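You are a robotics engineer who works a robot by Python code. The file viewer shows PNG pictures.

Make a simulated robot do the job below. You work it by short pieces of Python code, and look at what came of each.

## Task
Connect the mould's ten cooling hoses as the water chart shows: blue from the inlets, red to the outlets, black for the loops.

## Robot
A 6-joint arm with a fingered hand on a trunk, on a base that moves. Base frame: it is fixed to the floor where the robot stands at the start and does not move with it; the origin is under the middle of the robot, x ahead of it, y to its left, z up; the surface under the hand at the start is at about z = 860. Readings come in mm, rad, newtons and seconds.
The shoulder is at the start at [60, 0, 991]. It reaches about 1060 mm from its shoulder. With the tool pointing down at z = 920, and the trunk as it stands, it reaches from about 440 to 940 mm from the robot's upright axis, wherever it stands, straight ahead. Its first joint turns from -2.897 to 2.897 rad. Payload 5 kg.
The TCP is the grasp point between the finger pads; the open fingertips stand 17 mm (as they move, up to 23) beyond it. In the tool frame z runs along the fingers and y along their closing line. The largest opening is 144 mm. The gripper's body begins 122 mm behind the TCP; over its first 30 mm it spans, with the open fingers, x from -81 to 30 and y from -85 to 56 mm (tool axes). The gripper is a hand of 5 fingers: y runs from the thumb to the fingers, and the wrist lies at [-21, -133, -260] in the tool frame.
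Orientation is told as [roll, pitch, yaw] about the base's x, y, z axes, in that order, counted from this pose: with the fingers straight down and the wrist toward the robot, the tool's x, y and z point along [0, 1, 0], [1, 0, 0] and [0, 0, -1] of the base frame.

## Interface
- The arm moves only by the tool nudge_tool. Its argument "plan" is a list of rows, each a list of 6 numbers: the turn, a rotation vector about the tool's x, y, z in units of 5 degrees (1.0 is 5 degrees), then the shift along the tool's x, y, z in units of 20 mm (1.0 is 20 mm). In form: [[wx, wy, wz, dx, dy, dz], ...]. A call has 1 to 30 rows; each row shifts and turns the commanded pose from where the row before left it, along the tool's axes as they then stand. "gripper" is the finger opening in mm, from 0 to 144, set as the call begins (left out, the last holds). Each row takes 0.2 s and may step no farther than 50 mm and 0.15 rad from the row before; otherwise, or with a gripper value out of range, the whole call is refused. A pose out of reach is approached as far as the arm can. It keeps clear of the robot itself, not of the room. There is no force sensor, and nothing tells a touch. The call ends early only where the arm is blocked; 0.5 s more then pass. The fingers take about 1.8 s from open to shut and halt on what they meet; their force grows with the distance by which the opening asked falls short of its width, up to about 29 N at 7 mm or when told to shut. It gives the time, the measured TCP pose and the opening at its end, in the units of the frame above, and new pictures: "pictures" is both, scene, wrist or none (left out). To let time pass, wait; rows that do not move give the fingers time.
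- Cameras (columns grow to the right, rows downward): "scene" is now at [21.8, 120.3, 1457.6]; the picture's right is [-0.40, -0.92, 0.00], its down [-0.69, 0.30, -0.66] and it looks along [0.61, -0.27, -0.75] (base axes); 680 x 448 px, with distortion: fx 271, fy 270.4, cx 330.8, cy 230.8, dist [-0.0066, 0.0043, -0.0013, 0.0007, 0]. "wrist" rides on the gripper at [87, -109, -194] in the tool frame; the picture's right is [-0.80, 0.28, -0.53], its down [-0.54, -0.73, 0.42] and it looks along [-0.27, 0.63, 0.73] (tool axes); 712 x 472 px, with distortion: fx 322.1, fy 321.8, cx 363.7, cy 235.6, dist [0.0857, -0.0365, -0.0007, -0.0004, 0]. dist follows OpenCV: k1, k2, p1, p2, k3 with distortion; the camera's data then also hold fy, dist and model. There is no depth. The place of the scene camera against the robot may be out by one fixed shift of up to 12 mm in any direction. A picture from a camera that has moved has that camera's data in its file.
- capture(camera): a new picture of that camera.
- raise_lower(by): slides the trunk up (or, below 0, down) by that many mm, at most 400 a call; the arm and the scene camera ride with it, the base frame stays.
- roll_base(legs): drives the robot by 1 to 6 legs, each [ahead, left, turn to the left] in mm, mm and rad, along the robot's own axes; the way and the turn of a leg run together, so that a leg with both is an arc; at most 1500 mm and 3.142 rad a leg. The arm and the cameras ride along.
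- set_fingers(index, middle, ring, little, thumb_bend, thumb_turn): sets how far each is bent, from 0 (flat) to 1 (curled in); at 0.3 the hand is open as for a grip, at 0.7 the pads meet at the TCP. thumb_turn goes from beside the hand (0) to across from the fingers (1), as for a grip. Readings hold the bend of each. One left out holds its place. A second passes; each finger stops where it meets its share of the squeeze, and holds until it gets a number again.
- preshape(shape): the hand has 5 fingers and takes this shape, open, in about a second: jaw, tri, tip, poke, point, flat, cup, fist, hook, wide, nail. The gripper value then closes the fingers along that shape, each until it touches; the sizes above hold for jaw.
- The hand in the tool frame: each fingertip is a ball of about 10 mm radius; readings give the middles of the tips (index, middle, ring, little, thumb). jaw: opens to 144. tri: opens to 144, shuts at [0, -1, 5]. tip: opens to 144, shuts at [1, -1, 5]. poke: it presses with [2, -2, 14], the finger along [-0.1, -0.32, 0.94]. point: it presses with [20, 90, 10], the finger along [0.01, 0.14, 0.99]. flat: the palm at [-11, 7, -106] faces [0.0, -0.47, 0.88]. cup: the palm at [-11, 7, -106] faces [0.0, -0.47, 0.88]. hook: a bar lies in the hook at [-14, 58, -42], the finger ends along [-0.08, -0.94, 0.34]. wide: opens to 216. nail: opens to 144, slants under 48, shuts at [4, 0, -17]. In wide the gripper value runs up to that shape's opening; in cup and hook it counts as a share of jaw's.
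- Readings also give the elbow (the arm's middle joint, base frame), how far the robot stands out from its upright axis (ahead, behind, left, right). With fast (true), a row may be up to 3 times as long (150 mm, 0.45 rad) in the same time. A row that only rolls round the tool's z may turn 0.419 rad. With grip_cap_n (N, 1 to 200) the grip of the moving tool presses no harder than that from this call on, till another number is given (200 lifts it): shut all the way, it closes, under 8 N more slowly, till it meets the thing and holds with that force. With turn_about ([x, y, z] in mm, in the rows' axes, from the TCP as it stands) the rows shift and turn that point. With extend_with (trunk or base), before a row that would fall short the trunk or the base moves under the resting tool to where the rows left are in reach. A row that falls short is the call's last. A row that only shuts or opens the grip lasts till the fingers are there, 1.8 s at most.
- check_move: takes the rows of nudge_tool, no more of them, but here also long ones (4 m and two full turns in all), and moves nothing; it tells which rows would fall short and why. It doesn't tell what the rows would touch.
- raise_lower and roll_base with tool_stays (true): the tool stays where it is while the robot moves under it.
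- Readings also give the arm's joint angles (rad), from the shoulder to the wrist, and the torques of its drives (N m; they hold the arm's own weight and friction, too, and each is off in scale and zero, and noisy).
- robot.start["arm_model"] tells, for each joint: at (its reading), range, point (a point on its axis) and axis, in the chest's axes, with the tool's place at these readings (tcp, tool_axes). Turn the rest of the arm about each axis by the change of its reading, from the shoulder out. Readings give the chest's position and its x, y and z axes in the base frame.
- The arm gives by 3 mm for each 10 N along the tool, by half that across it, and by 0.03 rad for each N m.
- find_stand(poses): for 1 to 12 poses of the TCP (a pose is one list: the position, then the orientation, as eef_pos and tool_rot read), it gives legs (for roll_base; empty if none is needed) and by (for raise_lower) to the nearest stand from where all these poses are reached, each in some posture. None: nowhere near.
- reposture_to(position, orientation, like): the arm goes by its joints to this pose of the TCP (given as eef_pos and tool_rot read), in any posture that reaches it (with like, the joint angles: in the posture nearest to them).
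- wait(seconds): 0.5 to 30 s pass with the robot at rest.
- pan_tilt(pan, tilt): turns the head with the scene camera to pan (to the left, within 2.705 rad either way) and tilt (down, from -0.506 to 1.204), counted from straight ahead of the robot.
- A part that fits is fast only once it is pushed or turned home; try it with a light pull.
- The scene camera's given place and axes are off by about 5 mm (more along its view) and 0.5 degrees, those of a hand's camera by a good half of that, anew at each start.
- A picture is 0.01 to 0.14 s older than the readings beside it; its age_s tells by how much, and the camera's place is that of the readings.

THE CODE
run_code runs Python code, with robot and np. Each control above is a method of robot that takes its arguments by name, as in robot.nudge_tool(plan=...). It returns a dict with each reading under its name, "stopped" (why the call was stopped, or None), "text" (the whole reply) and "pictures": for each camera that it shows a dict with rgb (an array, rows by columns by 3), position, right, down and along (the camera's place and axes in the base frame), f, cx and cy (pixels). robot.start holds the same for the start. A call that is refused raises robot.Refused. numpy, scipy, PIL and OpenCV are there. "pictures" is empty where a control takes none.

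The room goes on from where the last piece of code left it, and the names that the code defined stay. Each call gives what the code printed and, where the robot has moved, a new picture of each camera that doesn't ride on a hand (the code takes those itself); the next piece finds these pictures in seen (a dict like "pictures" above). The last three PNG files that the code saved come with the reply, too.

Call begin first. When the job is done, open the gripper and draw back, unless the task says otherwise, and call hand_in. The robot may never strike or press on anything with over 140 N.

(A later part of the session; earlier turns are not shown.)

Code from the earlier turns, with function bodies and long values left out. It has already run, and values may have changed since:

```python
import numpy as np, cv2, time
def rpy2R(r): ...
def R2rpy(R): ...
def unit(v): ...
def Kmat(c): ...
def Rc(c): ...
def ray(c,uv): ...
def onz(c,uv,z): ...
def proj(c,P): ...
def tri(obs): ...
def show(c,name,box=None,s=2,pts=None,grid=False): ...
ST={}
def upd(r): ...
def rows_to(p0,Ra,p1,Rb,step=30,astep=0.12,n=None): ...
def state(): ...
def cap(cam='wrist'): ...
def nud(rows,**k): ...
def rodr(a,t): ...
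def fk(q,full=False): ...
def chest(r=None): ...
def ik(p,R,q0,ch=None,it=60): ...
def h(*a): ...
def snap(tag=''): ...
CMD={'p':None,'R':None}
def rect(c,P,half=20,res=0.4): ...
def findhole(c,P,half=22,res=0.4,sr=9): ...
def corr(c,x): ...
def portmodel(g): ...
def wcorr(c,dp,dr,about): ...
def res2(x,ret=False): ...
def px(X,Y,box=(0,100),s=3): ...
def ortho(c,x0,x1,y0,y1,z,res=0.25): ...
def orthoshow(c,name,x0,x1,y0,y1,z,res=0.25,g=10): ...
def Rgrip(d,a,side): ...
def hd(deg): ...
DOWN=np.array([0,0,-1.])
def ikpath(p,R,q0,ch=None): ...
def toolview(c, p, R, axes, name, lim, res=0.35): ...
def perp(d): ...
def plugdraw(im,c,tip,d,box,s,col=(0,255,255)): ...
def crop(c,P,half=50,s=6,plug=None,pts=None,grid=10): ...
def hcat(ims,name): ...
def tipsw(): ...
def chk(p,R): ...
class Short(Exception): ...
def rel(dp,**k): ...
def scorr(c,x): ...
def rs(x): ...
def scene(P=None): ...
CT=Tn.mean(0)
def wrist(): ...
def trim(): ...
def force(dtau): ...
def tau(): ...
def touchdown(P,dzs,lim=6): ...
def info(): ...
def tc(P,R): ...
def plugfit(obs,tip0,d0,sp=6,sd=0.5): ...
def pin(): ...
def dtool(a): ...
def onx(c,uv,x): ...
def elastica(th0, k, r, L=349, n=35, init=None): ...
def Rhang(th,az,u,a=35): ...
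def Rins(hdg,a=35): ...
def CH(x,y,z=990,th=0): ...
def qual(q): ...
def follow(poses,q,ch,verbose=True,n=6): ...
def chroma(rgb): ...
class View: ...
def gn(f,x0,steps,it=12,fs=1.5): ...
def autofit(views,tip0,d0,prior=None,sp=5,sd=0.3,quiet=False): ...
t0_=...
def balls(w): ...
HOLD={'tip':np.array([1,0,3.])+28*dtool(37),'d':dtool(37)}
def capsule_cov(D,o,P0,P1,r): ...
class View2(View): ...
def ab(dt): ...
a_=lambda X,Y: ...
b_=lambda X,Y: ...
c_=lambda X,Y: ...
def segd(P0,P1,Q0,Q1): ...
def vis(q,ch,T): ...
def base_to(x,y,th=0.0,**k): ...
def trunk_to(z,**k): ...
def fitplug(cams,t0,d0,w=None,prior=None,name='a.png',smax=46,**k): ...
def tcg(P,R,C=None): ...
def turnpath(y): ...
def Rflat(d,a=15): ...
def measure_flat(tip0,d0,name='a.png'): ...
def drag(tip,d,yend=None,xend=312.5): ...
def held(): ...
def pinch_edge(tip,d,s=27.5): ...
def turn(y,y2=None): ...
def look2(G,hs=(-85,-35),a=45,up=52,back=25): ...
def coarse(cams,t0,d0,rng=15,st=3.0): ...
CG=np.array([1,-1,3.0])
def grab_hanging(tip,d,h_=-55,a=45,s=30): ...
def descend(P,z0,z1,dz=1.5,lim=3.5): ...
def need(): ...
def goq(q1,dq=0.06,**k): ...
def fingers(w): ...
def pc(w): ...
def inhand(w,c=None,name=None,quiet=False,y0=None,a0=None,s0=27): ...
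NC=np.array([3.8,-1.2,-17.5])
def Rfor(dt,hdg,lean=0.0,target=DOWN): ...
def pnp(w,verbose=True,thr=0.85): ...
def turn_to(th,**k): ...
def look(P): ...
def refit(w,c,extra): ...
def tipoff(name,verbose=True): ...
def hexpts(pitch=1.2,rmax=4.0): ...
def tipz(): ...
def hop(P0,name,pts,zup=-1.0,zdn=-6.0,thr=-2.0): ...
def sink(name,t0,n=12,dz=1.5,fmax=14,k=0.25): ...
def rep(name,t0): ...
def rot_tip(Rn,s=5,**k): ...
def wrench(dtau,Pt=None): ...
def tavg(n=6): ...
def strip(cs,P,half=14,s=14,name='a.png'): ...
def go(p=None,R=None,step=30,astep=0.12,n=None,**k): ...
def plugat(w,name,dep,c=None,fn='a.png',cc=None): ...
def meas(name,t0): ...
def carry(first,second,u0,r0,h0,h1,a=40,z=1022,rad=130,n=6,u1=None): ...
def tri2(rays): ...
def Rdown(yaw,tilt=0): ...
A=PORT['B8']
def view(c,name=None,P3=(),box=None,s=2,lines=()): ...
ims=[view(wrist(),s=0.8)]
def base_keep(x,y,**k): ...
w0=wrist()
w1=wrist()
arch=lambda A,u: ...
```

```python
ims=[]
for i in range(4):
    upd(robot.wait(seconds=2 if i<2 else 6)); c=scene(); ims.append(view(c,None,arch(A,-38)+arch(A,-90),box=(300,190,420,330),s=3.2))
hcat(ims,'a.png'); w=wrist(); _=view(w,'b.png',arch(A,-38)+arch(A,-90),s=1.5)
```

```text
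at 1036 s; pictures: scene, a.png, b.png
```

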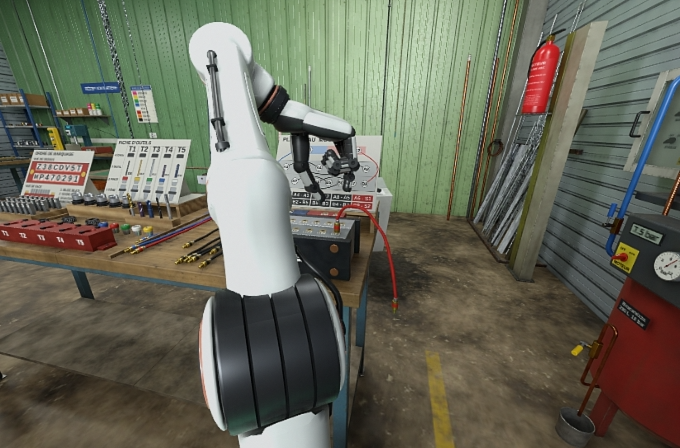

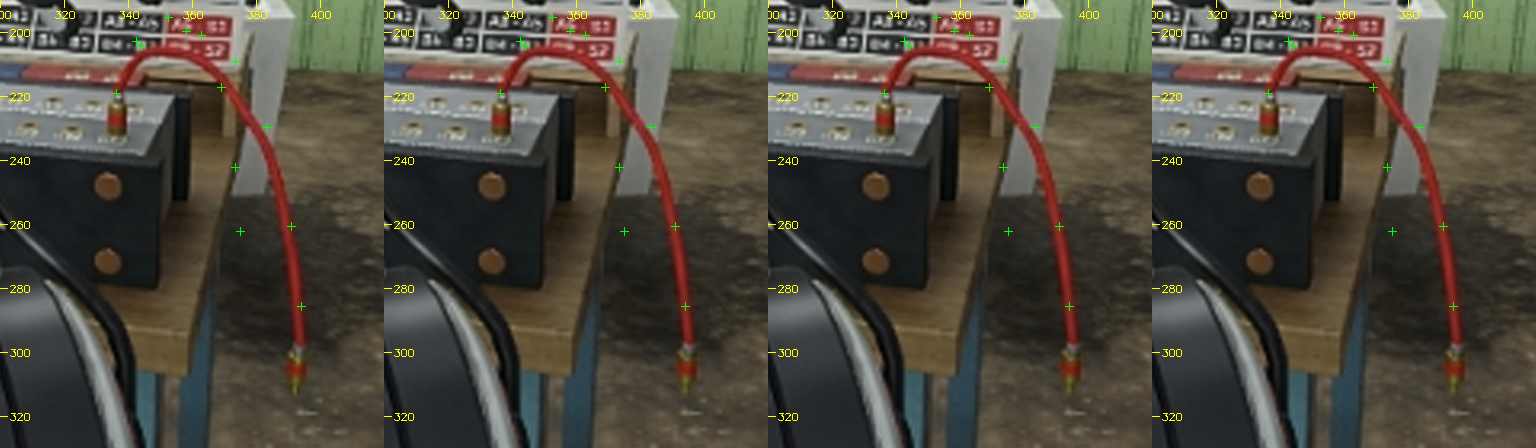

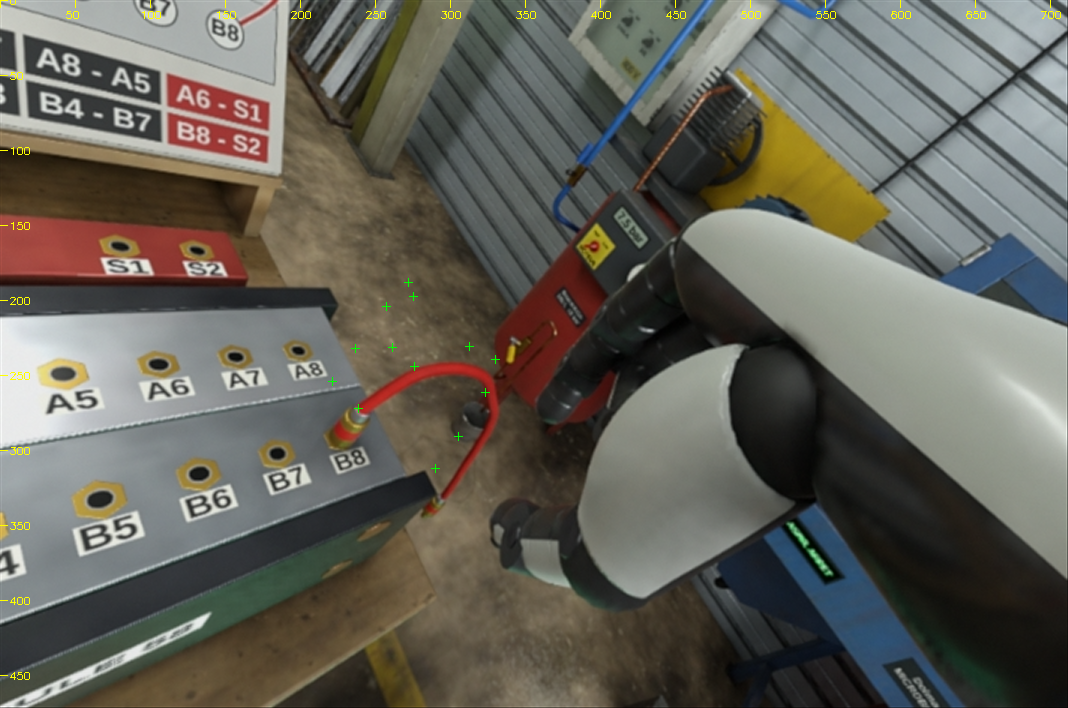

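```python
Hm,e=tri2([(c['position'],ray(c,(392.3,305.3))),(w['position'],ray(w,(288,338.5)))]); print(Hm,e,Hm-A,np.degrees(np.arctan2(*(Hm-A)[1::-1])))
for uv in [(570,440),(597,425),(640,447),(430,352),(515,280)]: print(uv,onz(c,uv,0).round())
q=np.array(ST['r']['joint angles'])
for ch in [CH(-200,-780,660,1.2),CH(-200,-850,660,1.0)]:
  print(ch[0])
  q0,_e=ik([400,-690,1100],Rins(-10,40),np.array([1.6,-0.26,0,1.24,0.15,1.73,-2.25]),ch)
  for h_ in (0,15,30):
    R=Rins(h_,35); p=tcg(Hm,R,CG); print(h_,'cam',(p+R@CT[:3]).round(),'index knuckle',(p+R@[9,75,-60]).round(),(p+R@[25,60,-110]).round()); _=follow([(p-hd(h_)*50+[0,0,40],R),(p,R)],q0,ch)
```

```text
[ 393.065 -700.001  785.899] [np.float64(1.9218535533001866), np.float64(1.9218535533002568)] [ -31.1   -163.04  -184.441] -100.79954068853772
(570, 440) [  735. -1480.     0.]
(597, 425) [  836. -1630.     0.]
(640, 447) [  774. -1741.     0.]
(430, 352) [1104. -957.    0.]
(515, 280) [ 2135. -1754.     0.]
[-200. -780.  660.]
0 cam [ 182. -807.  829.] index knuckle [ 337. -624.  815.] [ 287. -639.  831.]
[ 341. -699.  828.] [ 1.53 -0.32  2.02  0.75  1.26 -2.97] sv 0.44 lim 0.03 err 0.000 elbow [-250. -700. 1008.] wr [ 140. -832.  995.]
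[ 391. -699.  788.] [ 1.48 -0.18  1.99  0.84  1.15 -3.  ] sv 0.51 lim 0.00 err 0.035 elbow [-201. -718. 1015.] wr [ 190. -832.  955.]
15 cam [ 217. -858.  829.] index knuckle [ 319. -641.  815.] [ 275. -669.  831.]
[ 343. -712.  828.] [ 1.63 -0.15  1.86  0.61  1.66 -3.  ] sv 0.43 lim 0.00 err 0.314 elbow [-191. -719. 1016.] wr [ 183. -892.  997.]
[ 391. -700.  788.] [ 1.56 -0.03  1.83  0.69  1.53 -3.  ] sv 0.49 lim 0.00 err 0.315 elbow [-151. -735. 1015.] wr [ 231. -879.  957.]
30 cam [ 264. -898.  829.] index knuckle [ 306. -662.  815.] [ 270. -700.  831.]
[ 348. -725.  828.] [ 1.67  0.05  1.64  0.39  2.05 -3.  ] sv 0.41 lim 0.00 err 0.617 elbow [-129. -750. 1012.] wr [ 238. -936. 1003.]
[ 391. -700.  788.] [ 1.59  0.14  1.64  0.49  1.88 -3.  ] sv 0.42 lim 0.00 err 0.607 elbow [ -98. -757. 1005.] wr [ 282. -912.  962.]
[-200. -850.  660.]
0 cam [ 182. -807.  829.] index knuckle [ 337. -624.  815.] [ 287. -639.  831.]
[ 341. -699.  828.] [ 1.1  -0.4   2.08  0.76  1.03 -2.75] sv 0.45 lim 0.25 err 0.000 elbow [-269. -789. 1001.] wr [ 140. -832.  995.]
[ 391. -699.  788.] [ 1.09 -0.25  2.05  0.88  0.95 -2.87] sv 0.46 lim 0.14 err 0.000 elbow [-216. -796. 1013.] wr [ 190. -832.  955.]
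15 cam [ 217. -858.  829.] index knuckle [ 319. -641.  815.] [ 275. -669.  831.]
[ 343. -712.  828.] [ 1.26 -0.25  1.96  0.69  1.47 -3.  ] sv 0.45 lim 0.00 err 0.150 elbow [-215. -788. 1013.] wr [ 183. -893.  996.]
[ 391. -700.  788.] [ 1.2  -0.11  1.93  0.77  1.34 -3.  ] sv 0.50 lim 0.00 err 0.180 elbow [-169. -800. 1016.] wr [ 231. -880.  956.]
30 cam [ 264. -898.  829.] index knuckle [ 306. -662.  815.] [ 270. -700.  831.]
[ 348. -725.  828.] [ 1.33 -0.06  1.77  0.51  1.85 -3.  ] sv 0.44 lim 0.00 err 0.466 elbow [-151. -806. 1016.] wr [ 239. -938. 1000.]
[ 391. -700.  788.] [ 1.25  0.05  1.75  0.59  1.7  -3.  ] sv 0.46 lim 0.00 err 0.461 elbow [-114. -813. 1012.] wr [ 282. -913.  959.]
at 1036 s; pictures: none, as the robot has not moved
```

```python
for ch in [CH(-200,-930,660,1.0),CH(-240,-950,620,1.0),CH(-160,-950,620,1.0)]:
  print(ch[0])
  q0,_e=ik([400,-690,1100],Rins(-10,40),np.array([1.2,-0.26,0,1.24,0.15,1.73,-2.25]),ch)
  for h_,a_ in ((5,35),(10,35),(5,45)):
    R=Rins(h_,a_); p=tcg(Hm,R,CG); print(h_,a_); _=follow([(p-hd(h_)*50+[0,0,40],R),(p,R)],q0,ch)
```

```text
[-200. -930.  660.]
5 35
[ 341. -704.  828.] [ 0.92 -0.37  2.06  0.77  0.93 -2.66] sv 0.43 lim 0.34 err 0.000 elbow [-258. -887. 1004.] wr [ 153. -854.  995.]
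[ 391. -699.  788.] [ 0.92 -0.21  2.02  0.9   0.86 -2.79] sv 0.42 lim 0.21 err 0.000 elbow [-204. -883. 1014.] wr [ 203. -849.  955.]
10 35
[ 342. -708.  828.] [ 0.98 -0.33  2.02  0.77  1.08 -2.82] sv 0.44 lim 0.18 err 0.000 elbow [-245. -881. 1008.] wr [ 167. -874.  995.]
[ 391. -699.  788.] [ 0.96 -0.18  1.99  0.88  0.99 -2.91] sv 0.48 lim 0.09 err 0.000 elbow [-191. -881. 1015.] wr [ 216. -866.  955.]
5 45
[ 342. -703.  829.] [ 0.92 -0.27  1.9   0.55  1.1  -2.46] sv 0.42 lim 0.54 err 0.000 elbow [-225. -885. 1011.] wr [ 185. -851. 1028.]
[ 392. -699.  789.] [ 0.92 -0.13  1.86  0.64  1.01 -2.54] sv 0.49 lim 0.46 err 0.000 elbow [-175. -881. 1016.] wr [ 235. -847.  988.]
[-240. -950.  620.]
5 35
[ 341. -704.  828.] [ 0.08  2.06  0.03 -2.34  2.34 -3.  ] sv 0.08 lim 0.00 err 3.657 elbow [ -29. -666.  420.] wr [ 198. -368.  249.]
[ 391. -699.  788.] [ 0.06  2.06  0.03 -2.35  2.38 -3.  ] sv 0.08 lim 0.00 err 3.281 elbow [ -33. -663.  420.] wr [ 189. -361.  249.]
10 35
[ 342. -708.  828.] [ 0.09  2.06  0.03 -2.33  2.32 -3.  ] sv 0.08 lim 0.00 err 3.659 elbow [ -28. -667.  420.] wr [ 201. -370.  249.]
[ 391. -699.  788.] [ 0.06  2.06  0.03 -2.34  2.37 -3.  ] sv 0.08 lim 0.00 err 3.280 elbow [ -35. -662.  420.] wr [ 186. -359.  249.]
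5 45
[ 342. -703.  829.] [ 0.07  2.06  0.03 -2.43  2.44 -3.  ] sv 0.08 lim 0.00 err 3.630 elbow [ -32. -664.  420.] wr [ 192. -363.  249.]
[ 392. -699.  789.] [ 0.07  2.06  0.03 -2.44  2.49 -3.  ] sv 0.08 lim 0.00 err 3.231 elbow [ -33. -664.  420.] wr [ 190. -362.  249.]
[-160. -950.  620.]
5 35
[ 341. -704.  828.] [ 0.84 -0.47  2.04  0.62  0.94 -2.46] sv 0.39 lim 0.53 err 0.000 elbow [-252. -920.  953.] wr [ 153. -854.  995.]
[ 391. -699.  788.] [ 0.85 -0.33  2.03  0.76  0.85 -2.6 ] sv 0.40 lim 0.41 err 0.000 elbow [-205. -912.  968.] wr [ 203. -849.  955.]
10 35
[ 342. -708.  828.] [ 0.91 -0.44  2.01  0.67  1.08 -2.64] sv 0.39 lim 0.36 err 0.000 elbow [-242. -910.  957.] wr [ 167. -874.  995.]
[ 391. -699.  788.] [ 0.9  -0.3   2.    0.78  0.99 -2.74] sv 0.46 lim 0.26 err 0.000 elbow [-193. -907.  970.] wr [ 216. -866.  955.]
5 45
[ 342. -703.  829.] [ 0.84 -0.37  1.88  0.45  1.13 -2.31] sv 0.37 lim 0.69 err 0.000 elbow [-217. -914.  964.] wr [ 185. -851. 1028.]
[ 392. -699.  789.] [ 0.85 -0.24  1.87  0.54  1.04 -2.4 ] sv 0.47 lim 0.61 err 0.000 elbow [-172. -907.  973.] wr [ 235. -847.  988.]
at 1036 s; pictures: none, as the robot has not moved
```

```python
go([320,-700,1130],Rins(-15,45),step=25,gripper=32)
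base_keep(-200,-930,tool_stays=True); trunk_to(680,tool_stays=True)
W=[]
go([290,-720,930],Rins(5,40),step=25)
go([300,-715,830],Rins(-8,40),step=25); W.append(wrist())
go([345,-725,825],Rins(12,40),step=20); W.append(wrist())
t0_=coarse(W,Hm+[0,0,-24],DOWN); print(t0_)
th,dh=fitplug(W,t0_,DOWN,prior=lambda t,d:d[:2]/0.05)
```

```text
Traceback (most recent call last):
  File "code127", line 6, in <module>
    go([300,-715,830],Rins(-8,40),step=25); W.append(wrist())
    ~~^^^^^^^^^^^^^^^^^^^^^^^^^^^^^^^^^^^^
  File "code104", line 10, in go
    if not t.startswith('every row'): raise Short(t)
                                      ^^^^^^^^^^^^^^
Short: would fall short: row 1, 2, 3, 4, 5 (row 1: the arm would meet the robot's body; short by 19.0 mm and 0.035 rad; the last pose is in reach with the trunk moved by 150.0 mm; with extend_with the robot looks for a place from which the rows are in reach)
fingertips at the last pose, as now bent (base frame): [[307.0, -692.0, 827.0], [256.0, -715.0, 881.0], [261.0, -721.0, 907.0], [264.0, -722.0, 926.0], [299.0, -743.0, 827.0]]
at 1050 s; pictures: scene
```

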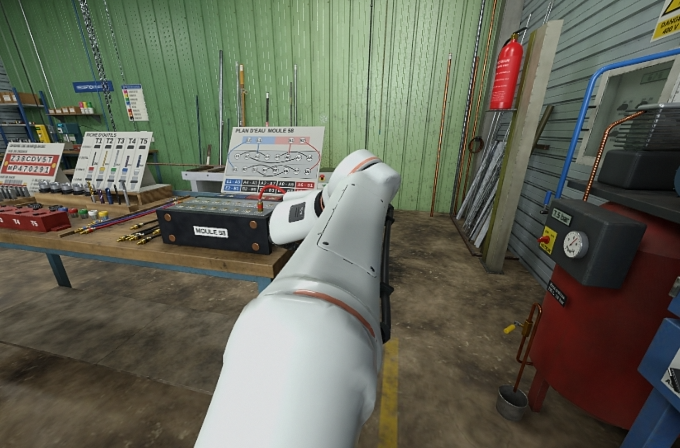

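```python
base_keep(-255,-930,tool_stays=True)
W=[]
go([310,-715,830],Rins(-8,40),step=25); W.append(wrist())
go([350,-725,825],Rins(10,40),step=20); W.append(wrist())
t0_=coarse(W,Hm+[0,0,-24],DOWN); print(t0_)
th,dh=fitplug(W,t0_,DOWN,prior=lambda t,d:d[:2]/0.05)
print(ST['r']['joint angles']); _=view(W[1],'b.png',s=1.5)
```

```text
[ 394.459 -702.694  761.899]
fit tip [ 396.021 -701.722  760.842] d [ 0.016  0.015 -1.   ] rms 0.51 sd [0.337 0.181 0.163 0.008 0.011]
[1.246, -0.077, 0.0, 1.815, 0.719, 1.157, -2.831]
at 1054 s; pictures: scene, a.png, b.png
```

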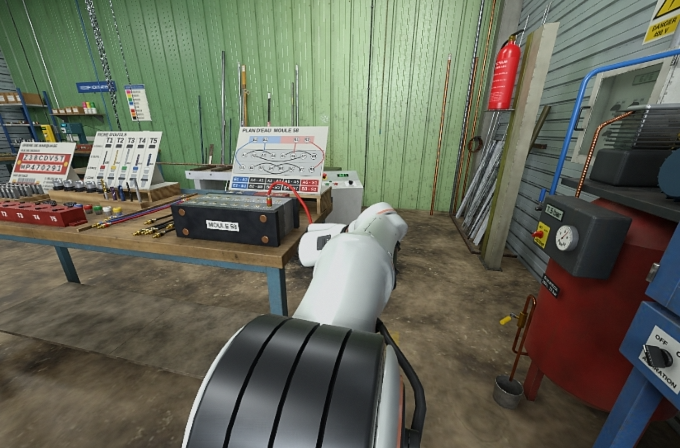

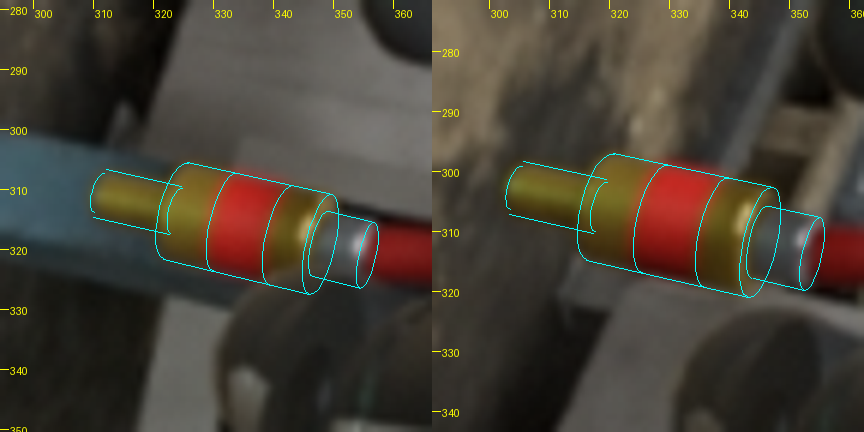

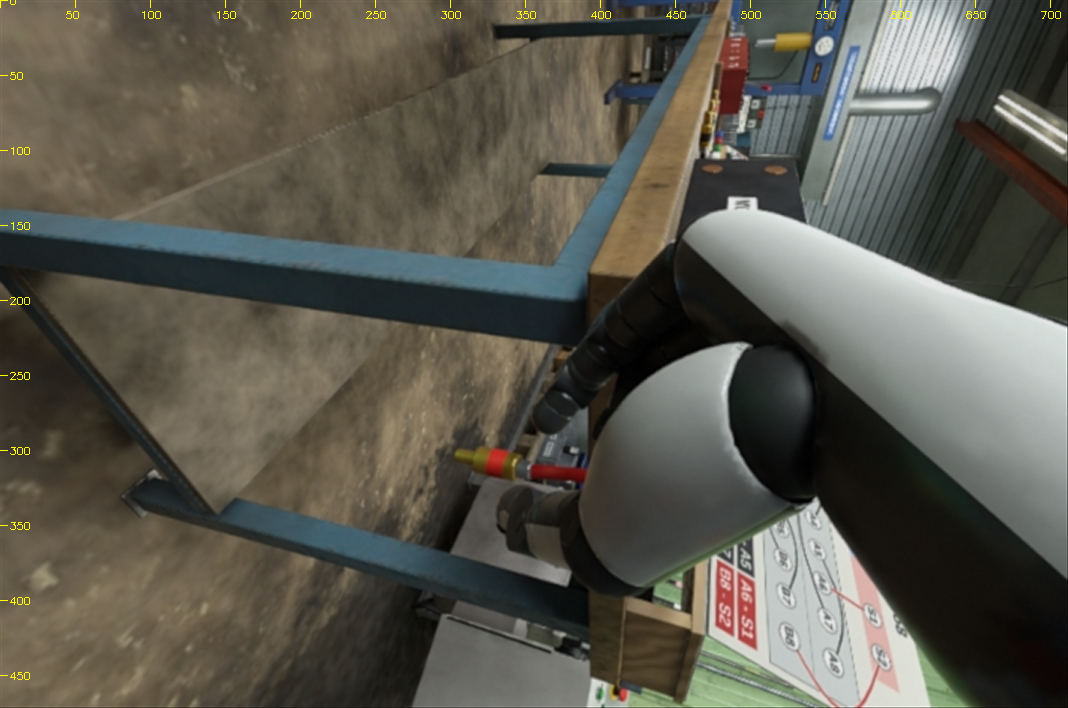

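```python
R=Rins(6,34); g=th-30*dh
go(tcg(g-hd(6)*35,R,CG),R,step=15); trim(); w1=wrist()
go(tcg(g,R,CG),step=6); upd(robot.wait(seconds=1)); w=wrist(); print('pos err',w['p']-CMD['p'],ST['r']['joint angles'])
hcat([crop(w1,g,36,6,(th,dh)),crop(w,g,36,6,(th,dh))],'a.png')
```

```text
trim [ 0.499 -0.858  0.468] [ 0.002  0.001 -0.   ]
pos err [-0.501  0.54   1.723] [1.166, -0.016, 0.0, 1.874, 0.967, 0.887, -2.925]
at 1059 s; pictures: scene, a.png
```

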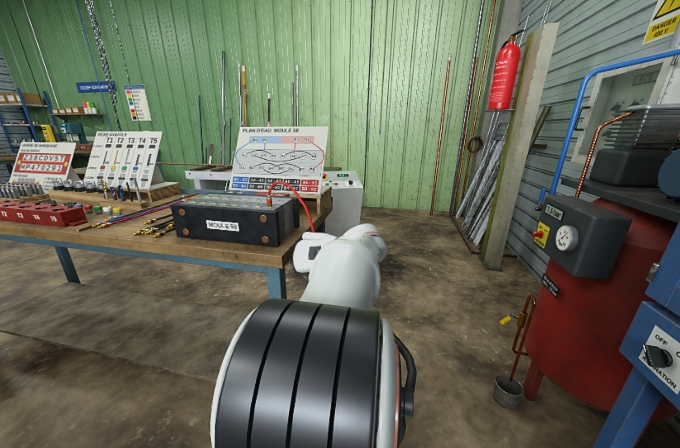

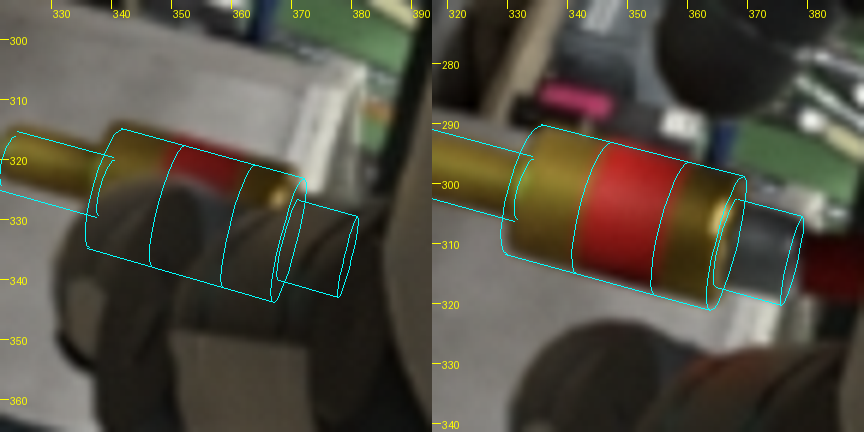

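```python
HOLD['tip']=w['R'].T@(th-w['p']); HOLD['d']=w['R'].T@dh; print(HOLD['tip'],ab(HOLD['d']))
go(gripper=0,grip_cap_n=200); w=wrist(); print(held())
_=inhand(w,name='a.png')
q=np.array(ST['r']['joint angles'])
```

```text
[26.736 -1.268 21.553] (np.float64(35.04497486954485), np.float64(0.6382348922627894))
31.099999999999998
in hand: tip [29.767 -4.354 17.173] a 34.7 b -6.2 s 31.3 off [ 3.165  0.028 -4.563] sep 31.1 world d [ 0.023 -0.104 -0.994]
at 1060 s; pictures: scene, a.png
```

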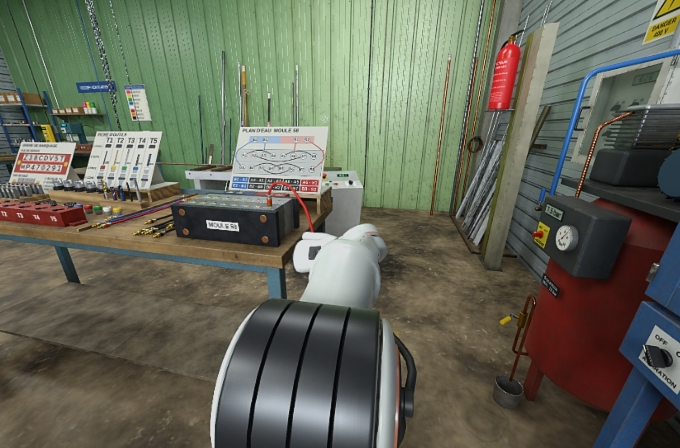

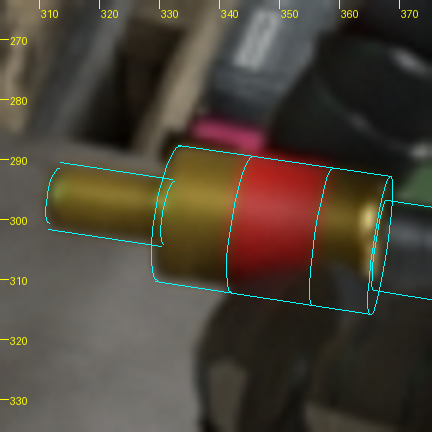

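```python
def pinch_to(P,h_,a_=34,step=10,astep=0.05):
    R=Rins(h_,a_); go(tcg(P,R,CG),R,step=step,astep=astep); need()
pinch_to([385,-708,850],6); pinch_to([385,-700,940],3); pinch_to([385,-685,1030],0)
w=wrist(); i1=inhand(w)
pinch_to([330,-630,1030],0); pinch_to([295,-560,1030],0)
w=wrist(); i2=inhand(w); hcat([i1,i2],'a.png'); _=view(w,'b.png',s=1.5); c=scene([350,-550,1050])
```

```text
in hand: tip [31.438 -1.79  16.304] a 32.2 b -1.4 s 32.3 off [ 3.092  0.02  -4.911] sep 30.6 world d [-0.028 -0.023 -0.999]
in hand: tip [30.263 -1.342 17.111] a 35.0 b -0.7 s 31.5 off [ 3.486  0.037 -4.969] sep 30.6 world d [ 0.022 -0.011 -1.   ]
at 1073 s; pictures: scene, a.png, b.png
```

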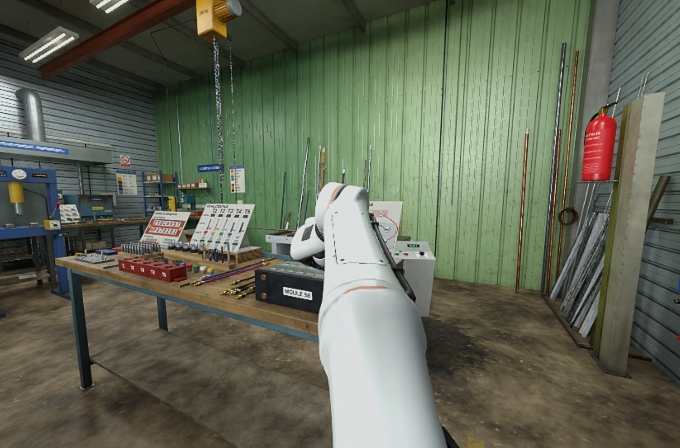

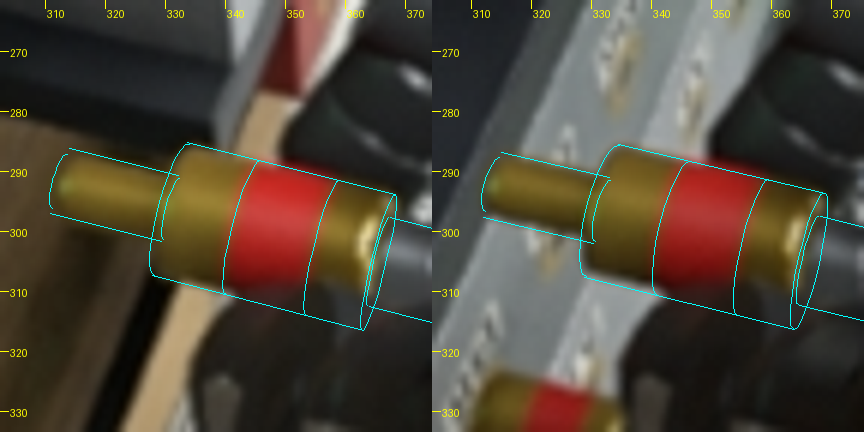

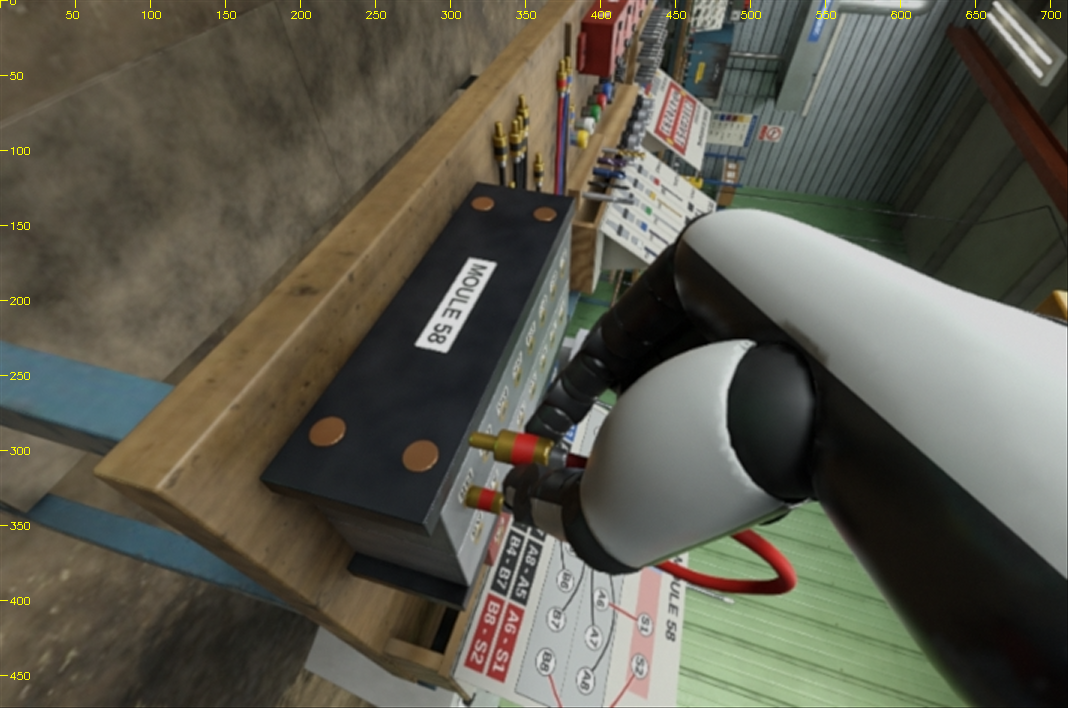

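```python
trunk_to(720,tool_stays=True); base_keep(-230,-740,tool_stays=True); need()
pinch_to([315,-470,1030],-15); pinch_to([370,-420,1030],-35); pinch_to([450,-410,1030],-50)
turn_to(1.9,tool_stays=True); base_keep(-80,-700,tool_stays=True); need()
w=wrist(); i1=inhand(w); hcat([i1,view(w,s=1.0)],'a.png'); c=scene([480,-480,1050]); _=view(c,'b.png',box=(230,150,430,300),s=5)
print(ST['r']['joint angles'])
```

```text
Traceback (most recent call last):
  File "code132", line 3, in <module>
    pinch_to([315,-470,1030],-15); pinch_to([370,-420,1030],-35); pinch_to([450,-410,1030],-50)
    ~~~~~~~~^^^^^^^^^^^^^^^^^^^^^
  File "code131", line 3, in pinch_to
    R=Rins(h_,a_); go(tcg(P,R,CG),R,step=step,astep=astep); need()
                                                            ~~~~^^
  File "code77", line 2, in need
    if held()<24: raise Short('lost grip')
                  ^^^^^^^^^^^^^^^^^^^^^^^^
Short: lost grip
at 1081 s; pictures: scene
```

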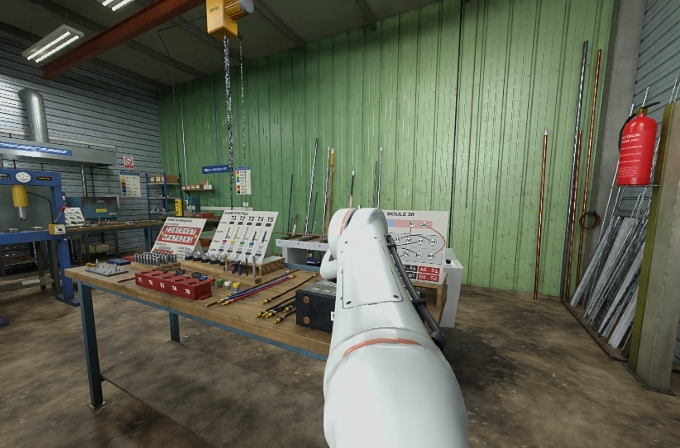

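```python
print(ST['r']['fingertips'],ST['r']['grip_width'])
w=wrist(); _=view(w,'a.png',s=1.8)
```

```text
[[2.2, 6.8, 6.0], [-13.0, -5.3, -68.2], [-34.9, -9.3, -79.8], [-52.2, -11.9, -88.9], [0.2, -8.1, 4.8]] 0.2
at 1085 s; pictures: a.png
```

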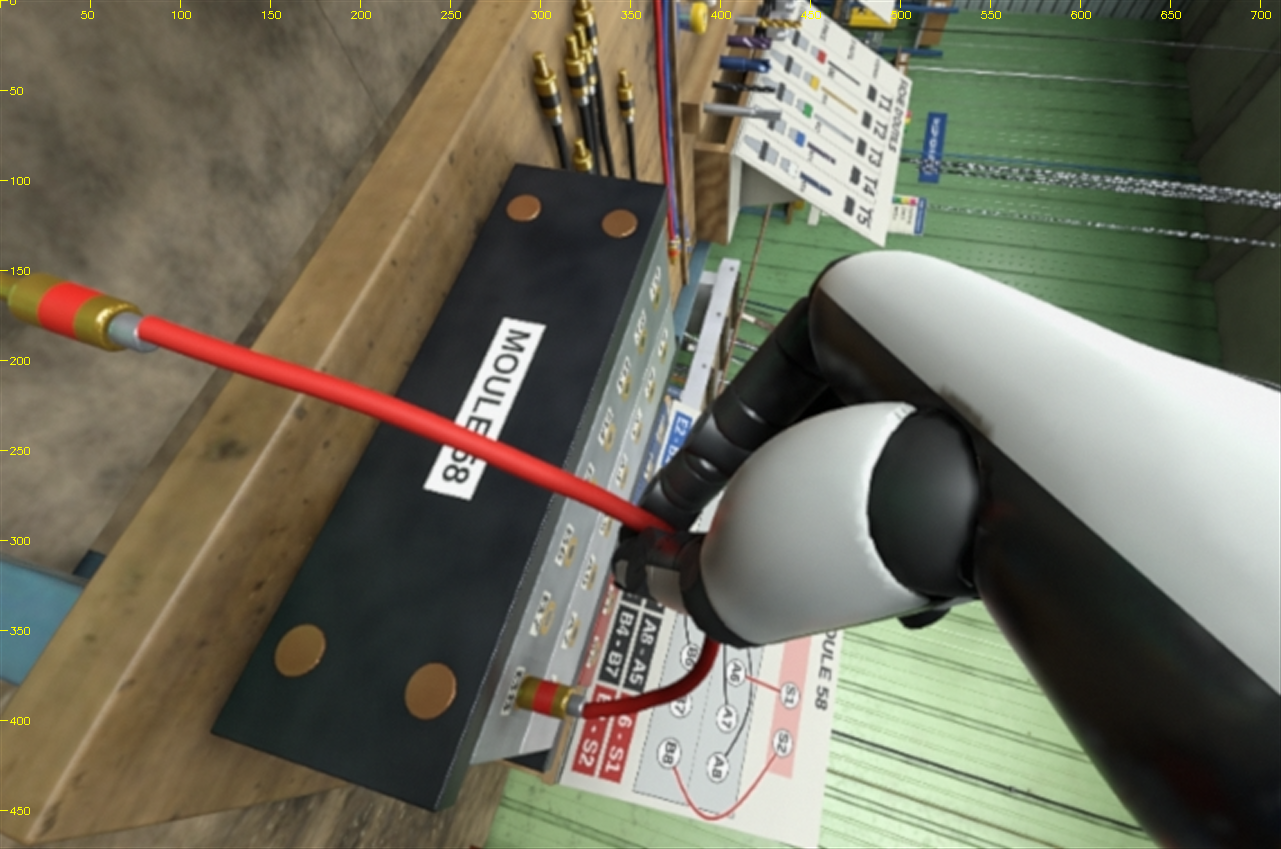

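```python
go(gripper=44); rel(-70*hd(-15)+[0,0,45],step=8); upd(robot.wait(seconds=5))
w=wrist(); c=scene([300,-500,900]); hcat([view(w,None,arch(A,170),s=1.2),view(c,None,arch(A,170),box=(260,140,420,320),s=3.15)],'a.png'); print(ST['r']['joint angles'])
```

```text
[0.599, -0.382, 0.0, 1.6, -0.419, 0.967, -1.269]
at 1096 s; pictures: scene, a.png
```

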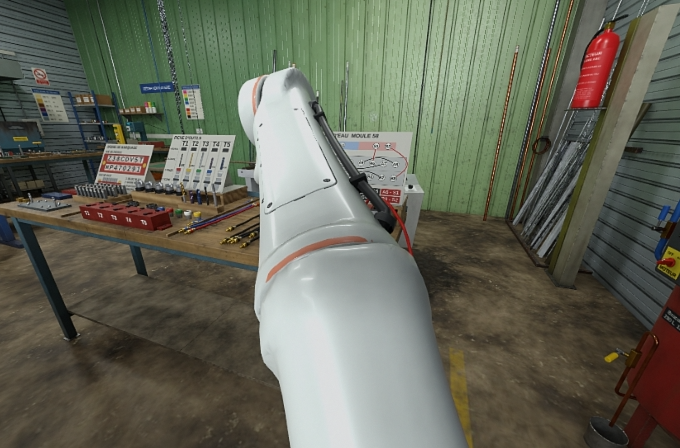

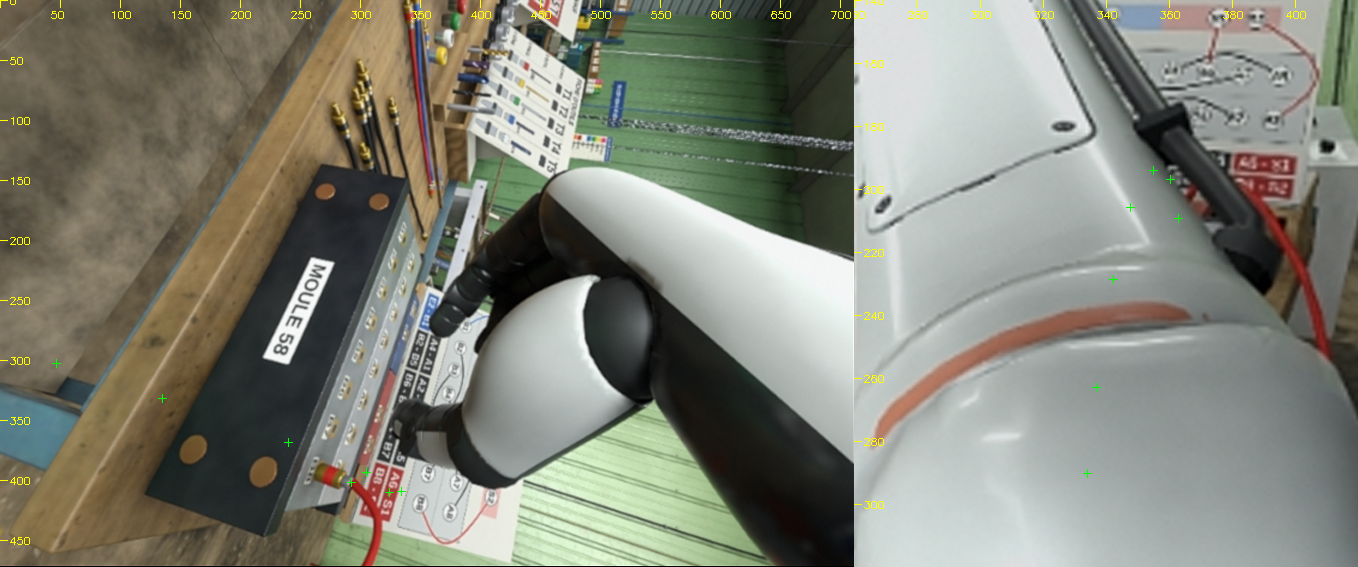

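```python
go([310,-560,1140],Rins(-15,40),step=25,gripper=32); go([300,-720,1130],Rins(-10,40),step=25)
base_keep(-255,-930,tool_stays=True); trunk_to(680,tool_stays=True)
go([290,-730,930],Rins(0,40),step=25)
W=[]
go([310,-725,830],Rins(-8,40),step=25); W.append(wrist())
go([335,-740,825],Rins(10,40),step=20); W.append(wrist())
hcat([view(w,None,[th],s=1.1) for w in W],'a.png')
```

```text
at 1114 s; pictures: scene, a.png
```

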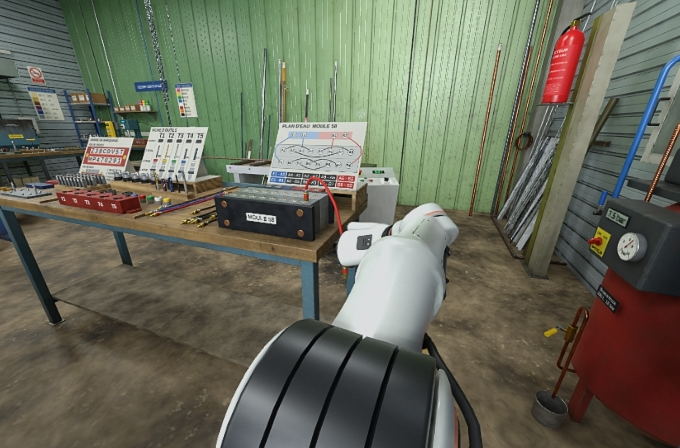

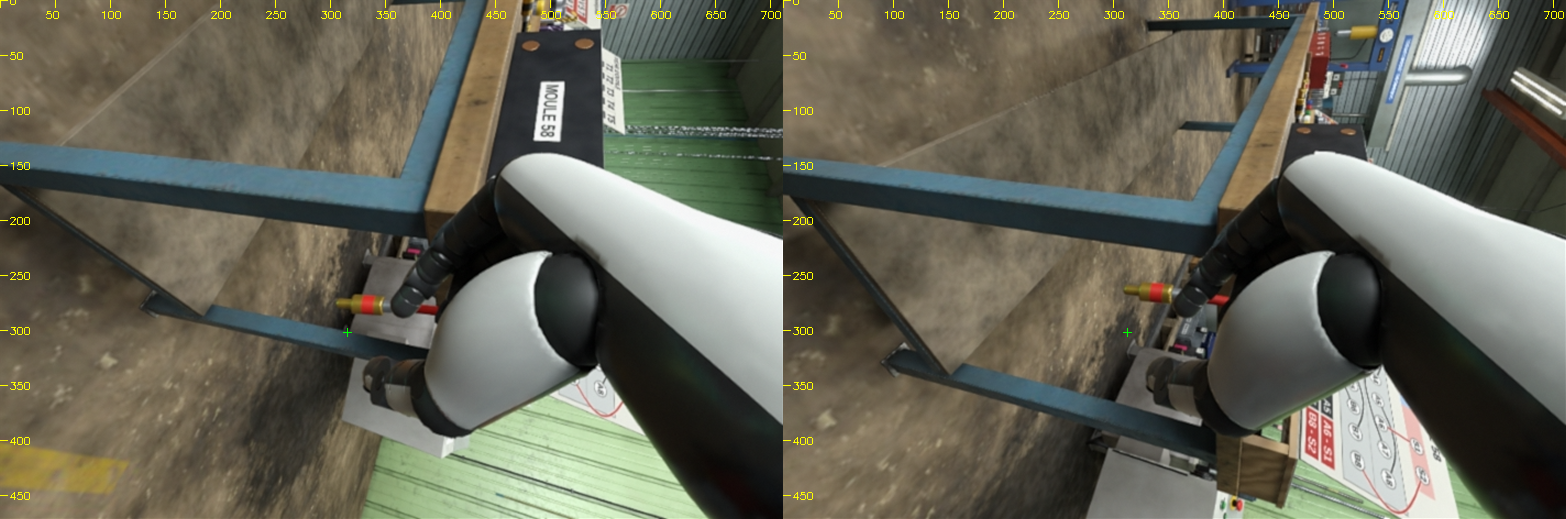

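```python
def hangfit(W,uvs,name='a.png'):
    m,e=tri2([(w['position'],ray(w,uv)) for w,uv in zip(W,uvs)]); print('mid',m,e)
    t0_=coarse(W,m+[0,0,-28],DOWN,rng=6,st=2)
    return fitplug(W,t0_,DOWN,prior=lambda t,d:d[:2]/0.05,name=name)
th,dh=hangfit(W,[(334,276),(339,266)]); print(th-A)
R=Rins(6,34); p=tcg(th-30*dh,R,CG); print([(p+R@v).round() for v in ([9,80,-60],[25,70,-110],[-70,70,-80])])
```

```text
mid [ 353.803 -688.636  786.865] [np.float64(0.2929527490407166), np.float64(0.2929527490407335)]
fit tip [ 351.567 -693.76   761.459] d [-0.016 -0.135 -0.991] rms 0.52 sd [0.269 0.184 0.147 0.009 0.011]
[ -72.598 -156.8   -208.881]
[array([ 287., -615.,  820.]), array([ 238., -630.,  834.]), array([ 316., -622.,  896.])]
at 1114 s; pictures: a.png
```

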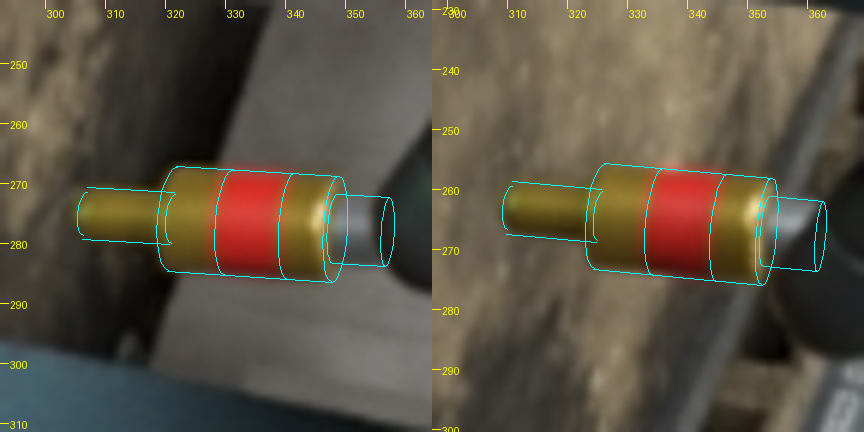

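```python
def nvec(d): return unit(np.array([0,0,1.])-d*d[2])
def approach(th,dh,h_,a_=34,s=30,delta=3,C=None,op=28):
    C=np.array([0.5,-0.5,5.]) if C is None else C
    R=Rgrip(dh,np.radians(a_),hd(h_)); g=th-s*dh; n=R@nvec(R.T@dh)
    go(tcg(g-n*35,R,C),R,step=15,gripper=op+4); trim()
    go(tcg(g-n*delta,R,C),step=6,gripper=op); w=wrist()
    HOLD['tip']=w['R'].T@(th-w['p']); HOLD['d']=w['R'].T@dh
    print('before: delta %.1f y %.1f'%((HOLD['tip']-C)@nvec(HOLD['d']),(HOLD['tip']-s*HOLD['d'])[1]),'tips',w['tips'][[0,4]].ravel()); return w,crop(w,g,36,6,(th,dh))
def inh(name=None):
    w=wrist(); im=inhand(w,quiet=True); C=np.array([0.5,-0.5,5.]) if w['tips'][4][2]>-8 else NC; d=HOLD['d']
    print('a %.1f b %.1f'%ab(d),'s %.1f delta %.1f'%((HOLD['tip']-C)@d,(HOLD['tip']-C)@nvec(d)),'sep %.1f'%held(),'tips',w['tips'][[0,4]].ravel()); return im
w,i0=approach(th,dh,6)
go(gripper=0,grip_cap_n=5); upd(robot.wait(seconds=1)); i1=inh()
go(gripper=0,grip_cap_n=12); upd(robot.wait(seconds=1)); i2=inh()
go(gripper=0,grip_cap_n=200); upd(robot.wait(seconds=1)); i3=inh()
hcat([i0,i1,i2,i3],'a.png')
```

```text
trim [ 0.337  0.439 -0.091] [ 0.002 -0.004  0.001]
before: delta 5.0 y -0.2 tips [  0.1  24.    6.3   0.5 -24.8   4.4]
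a 37.1 b 3.4 s 33.8 delta 14.7 sep 16.3 tips [  1.6   6.    6.3  -0.8 -10.3   3.7]
a 38.1 b 5.0 s 33.8 delta 13.3 sep 15.8 tips [  3.    5.5   6.1  -0.8 -10.3   3.7]
a 32.9 b 0.7 s 31.8 delta 14.6 sep 15.0 tips [ 2.9  5.5  6.8 -0.4 -9.5  4.7]
at 1123 s; pictures: scene, a.png
```

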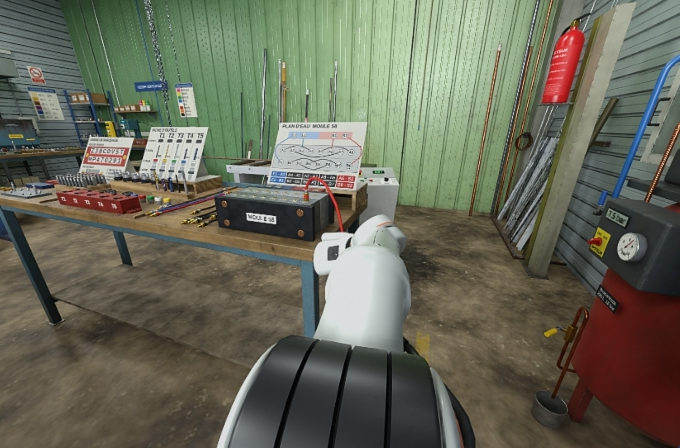

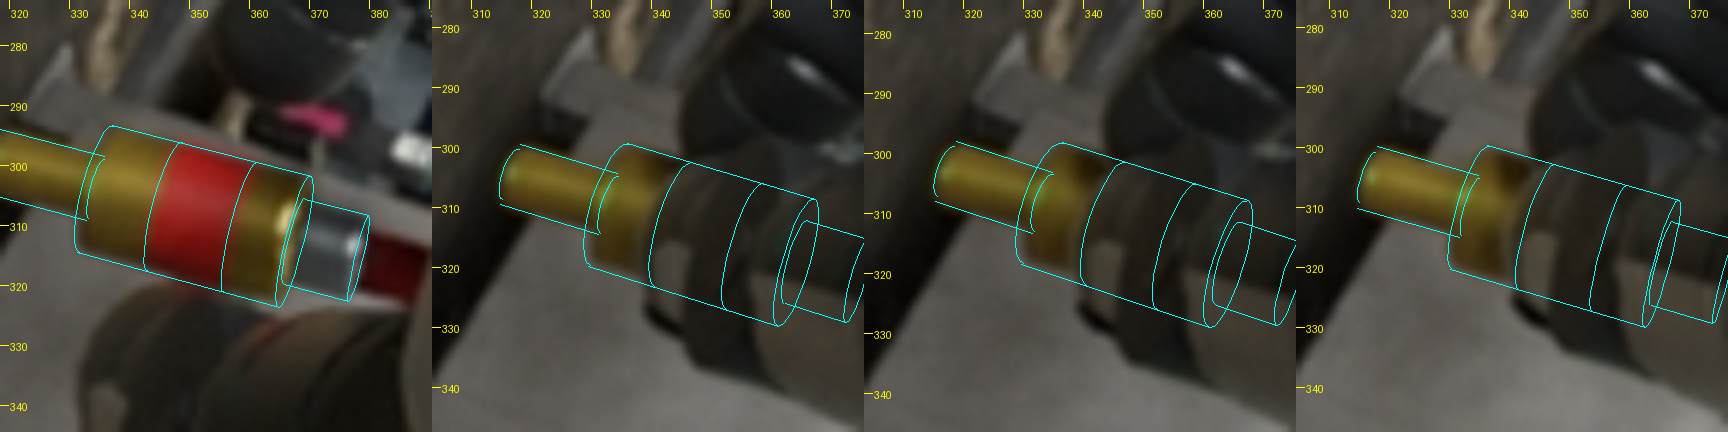

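```python
CT_=np.array([0.5,-0.5,5.])
def gauge(op=18,target=0.0,n=3,C=None):
    C=CT_ if C is None else C; ims=[]
    for i in range(n):
        go(gripper=op); upd(robot.wait(seconds=1.0)); w=wrist(); ims.append(inhand(w,quiet=True,y0=C[1])); d=HOLD['d']; n_=nvec(d)
        dl=(HOLD['tip']-C)@n_; print('gauge: a %.1f b %.1f'%ab(d),'s %.1f delta %.1f sep %.1f'%((HOLD['tip']-C)@d,dl,held()))
        if abs(dl-target)<0.7: break
        rel(w['R']@n_*(dl-target),step=3); HOLD['tip']=HOLD['tip']-n_*(dl-target)
    return ims
go(gripper=28); upd(robot.wait(seconds=2)); rel(CMD['R']@nvec(HOLD['d'])*6,step=3)
w=wrist(); HOLD['tip']=w['R'].T@(th-w['p']); HOLD['d']=w['R'].T@dh
i0=crop(w,th-30*dh,36,6,(th,dh))
ims=gauge(); hcat([i0]+ims,'a.png')
```

```text
gauge: a 32.6 b 0.5 s 32.2 delta 1.5 sep 38.9
gauge: a 34.4 b 0.2 s 29.9 delta -5.1 sep 38.9
gauge: a 32.9 b 1.6 s 30.2 delta 4.0 sep 38.9
at 1135 s; pictures: scene, a.png
```

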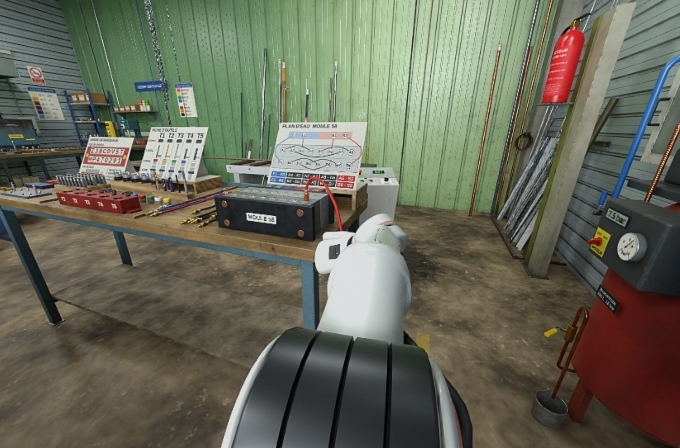

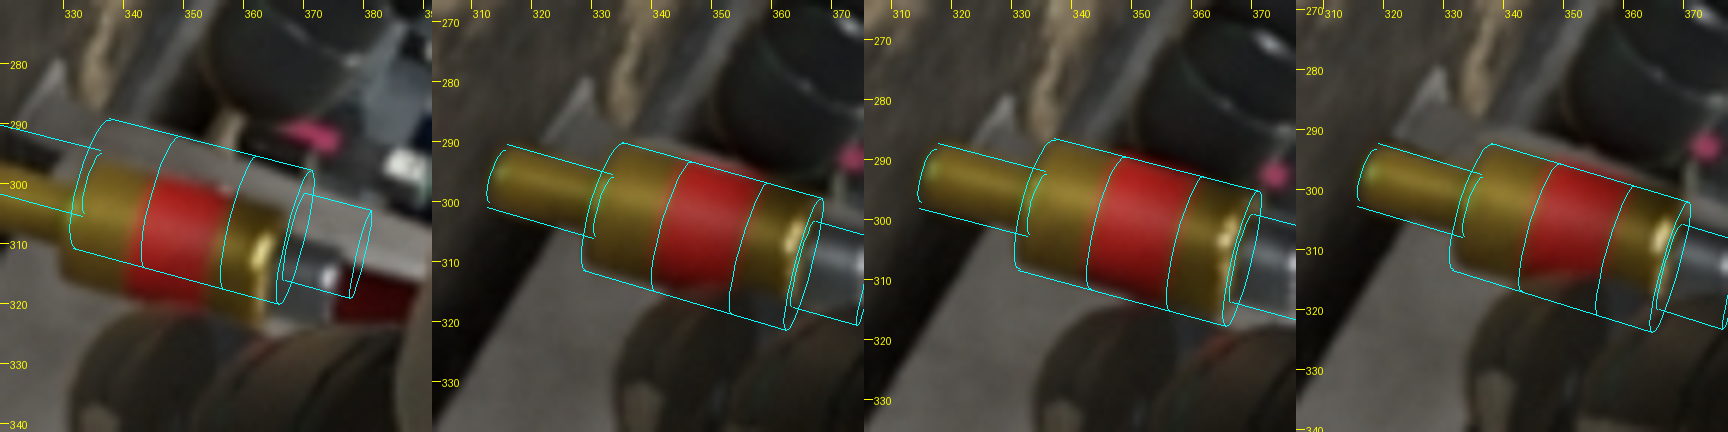

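```python
def gauge(op=17,target=0.0,n=4,C=None,y0=None):
    C=CT_ if C is None else C; ims=[]
    if op is not None: go(gripper=op); upd(robot.wait(seconds=1.5))
    for i in range(n):
        upd(robot.wait(seconds=1.0)); w=wrist(); ims.append(inhand(w,quiet=True,y0=C[1] if y0 is None else y0)); d=HOLD['d']; n_=nvec(d)
        dl=(HOLD['tip']-C)@n_; print('gauge: a %.1f b %.1f'%ab(d),'s %.1f delta %.1f sep %.1f'%((HOLD['tip']-C)@d,dl,held()))
        if abs(dl-target)<0.8 or i==n-1: break
        rel(w['R']@n_*(dl-target)*0.8,step=3); HOLD['tip']=HOLD['tip']-n_*(dl-target)*0.8
    return ims
ims=gauge(); hcat(ims,'a.png')
```

```text
gauge: a 33.5 b 0.6 s 31.0 delta -0.3 sep 38.0
at 1138 s; pictures: scene, a.png
```

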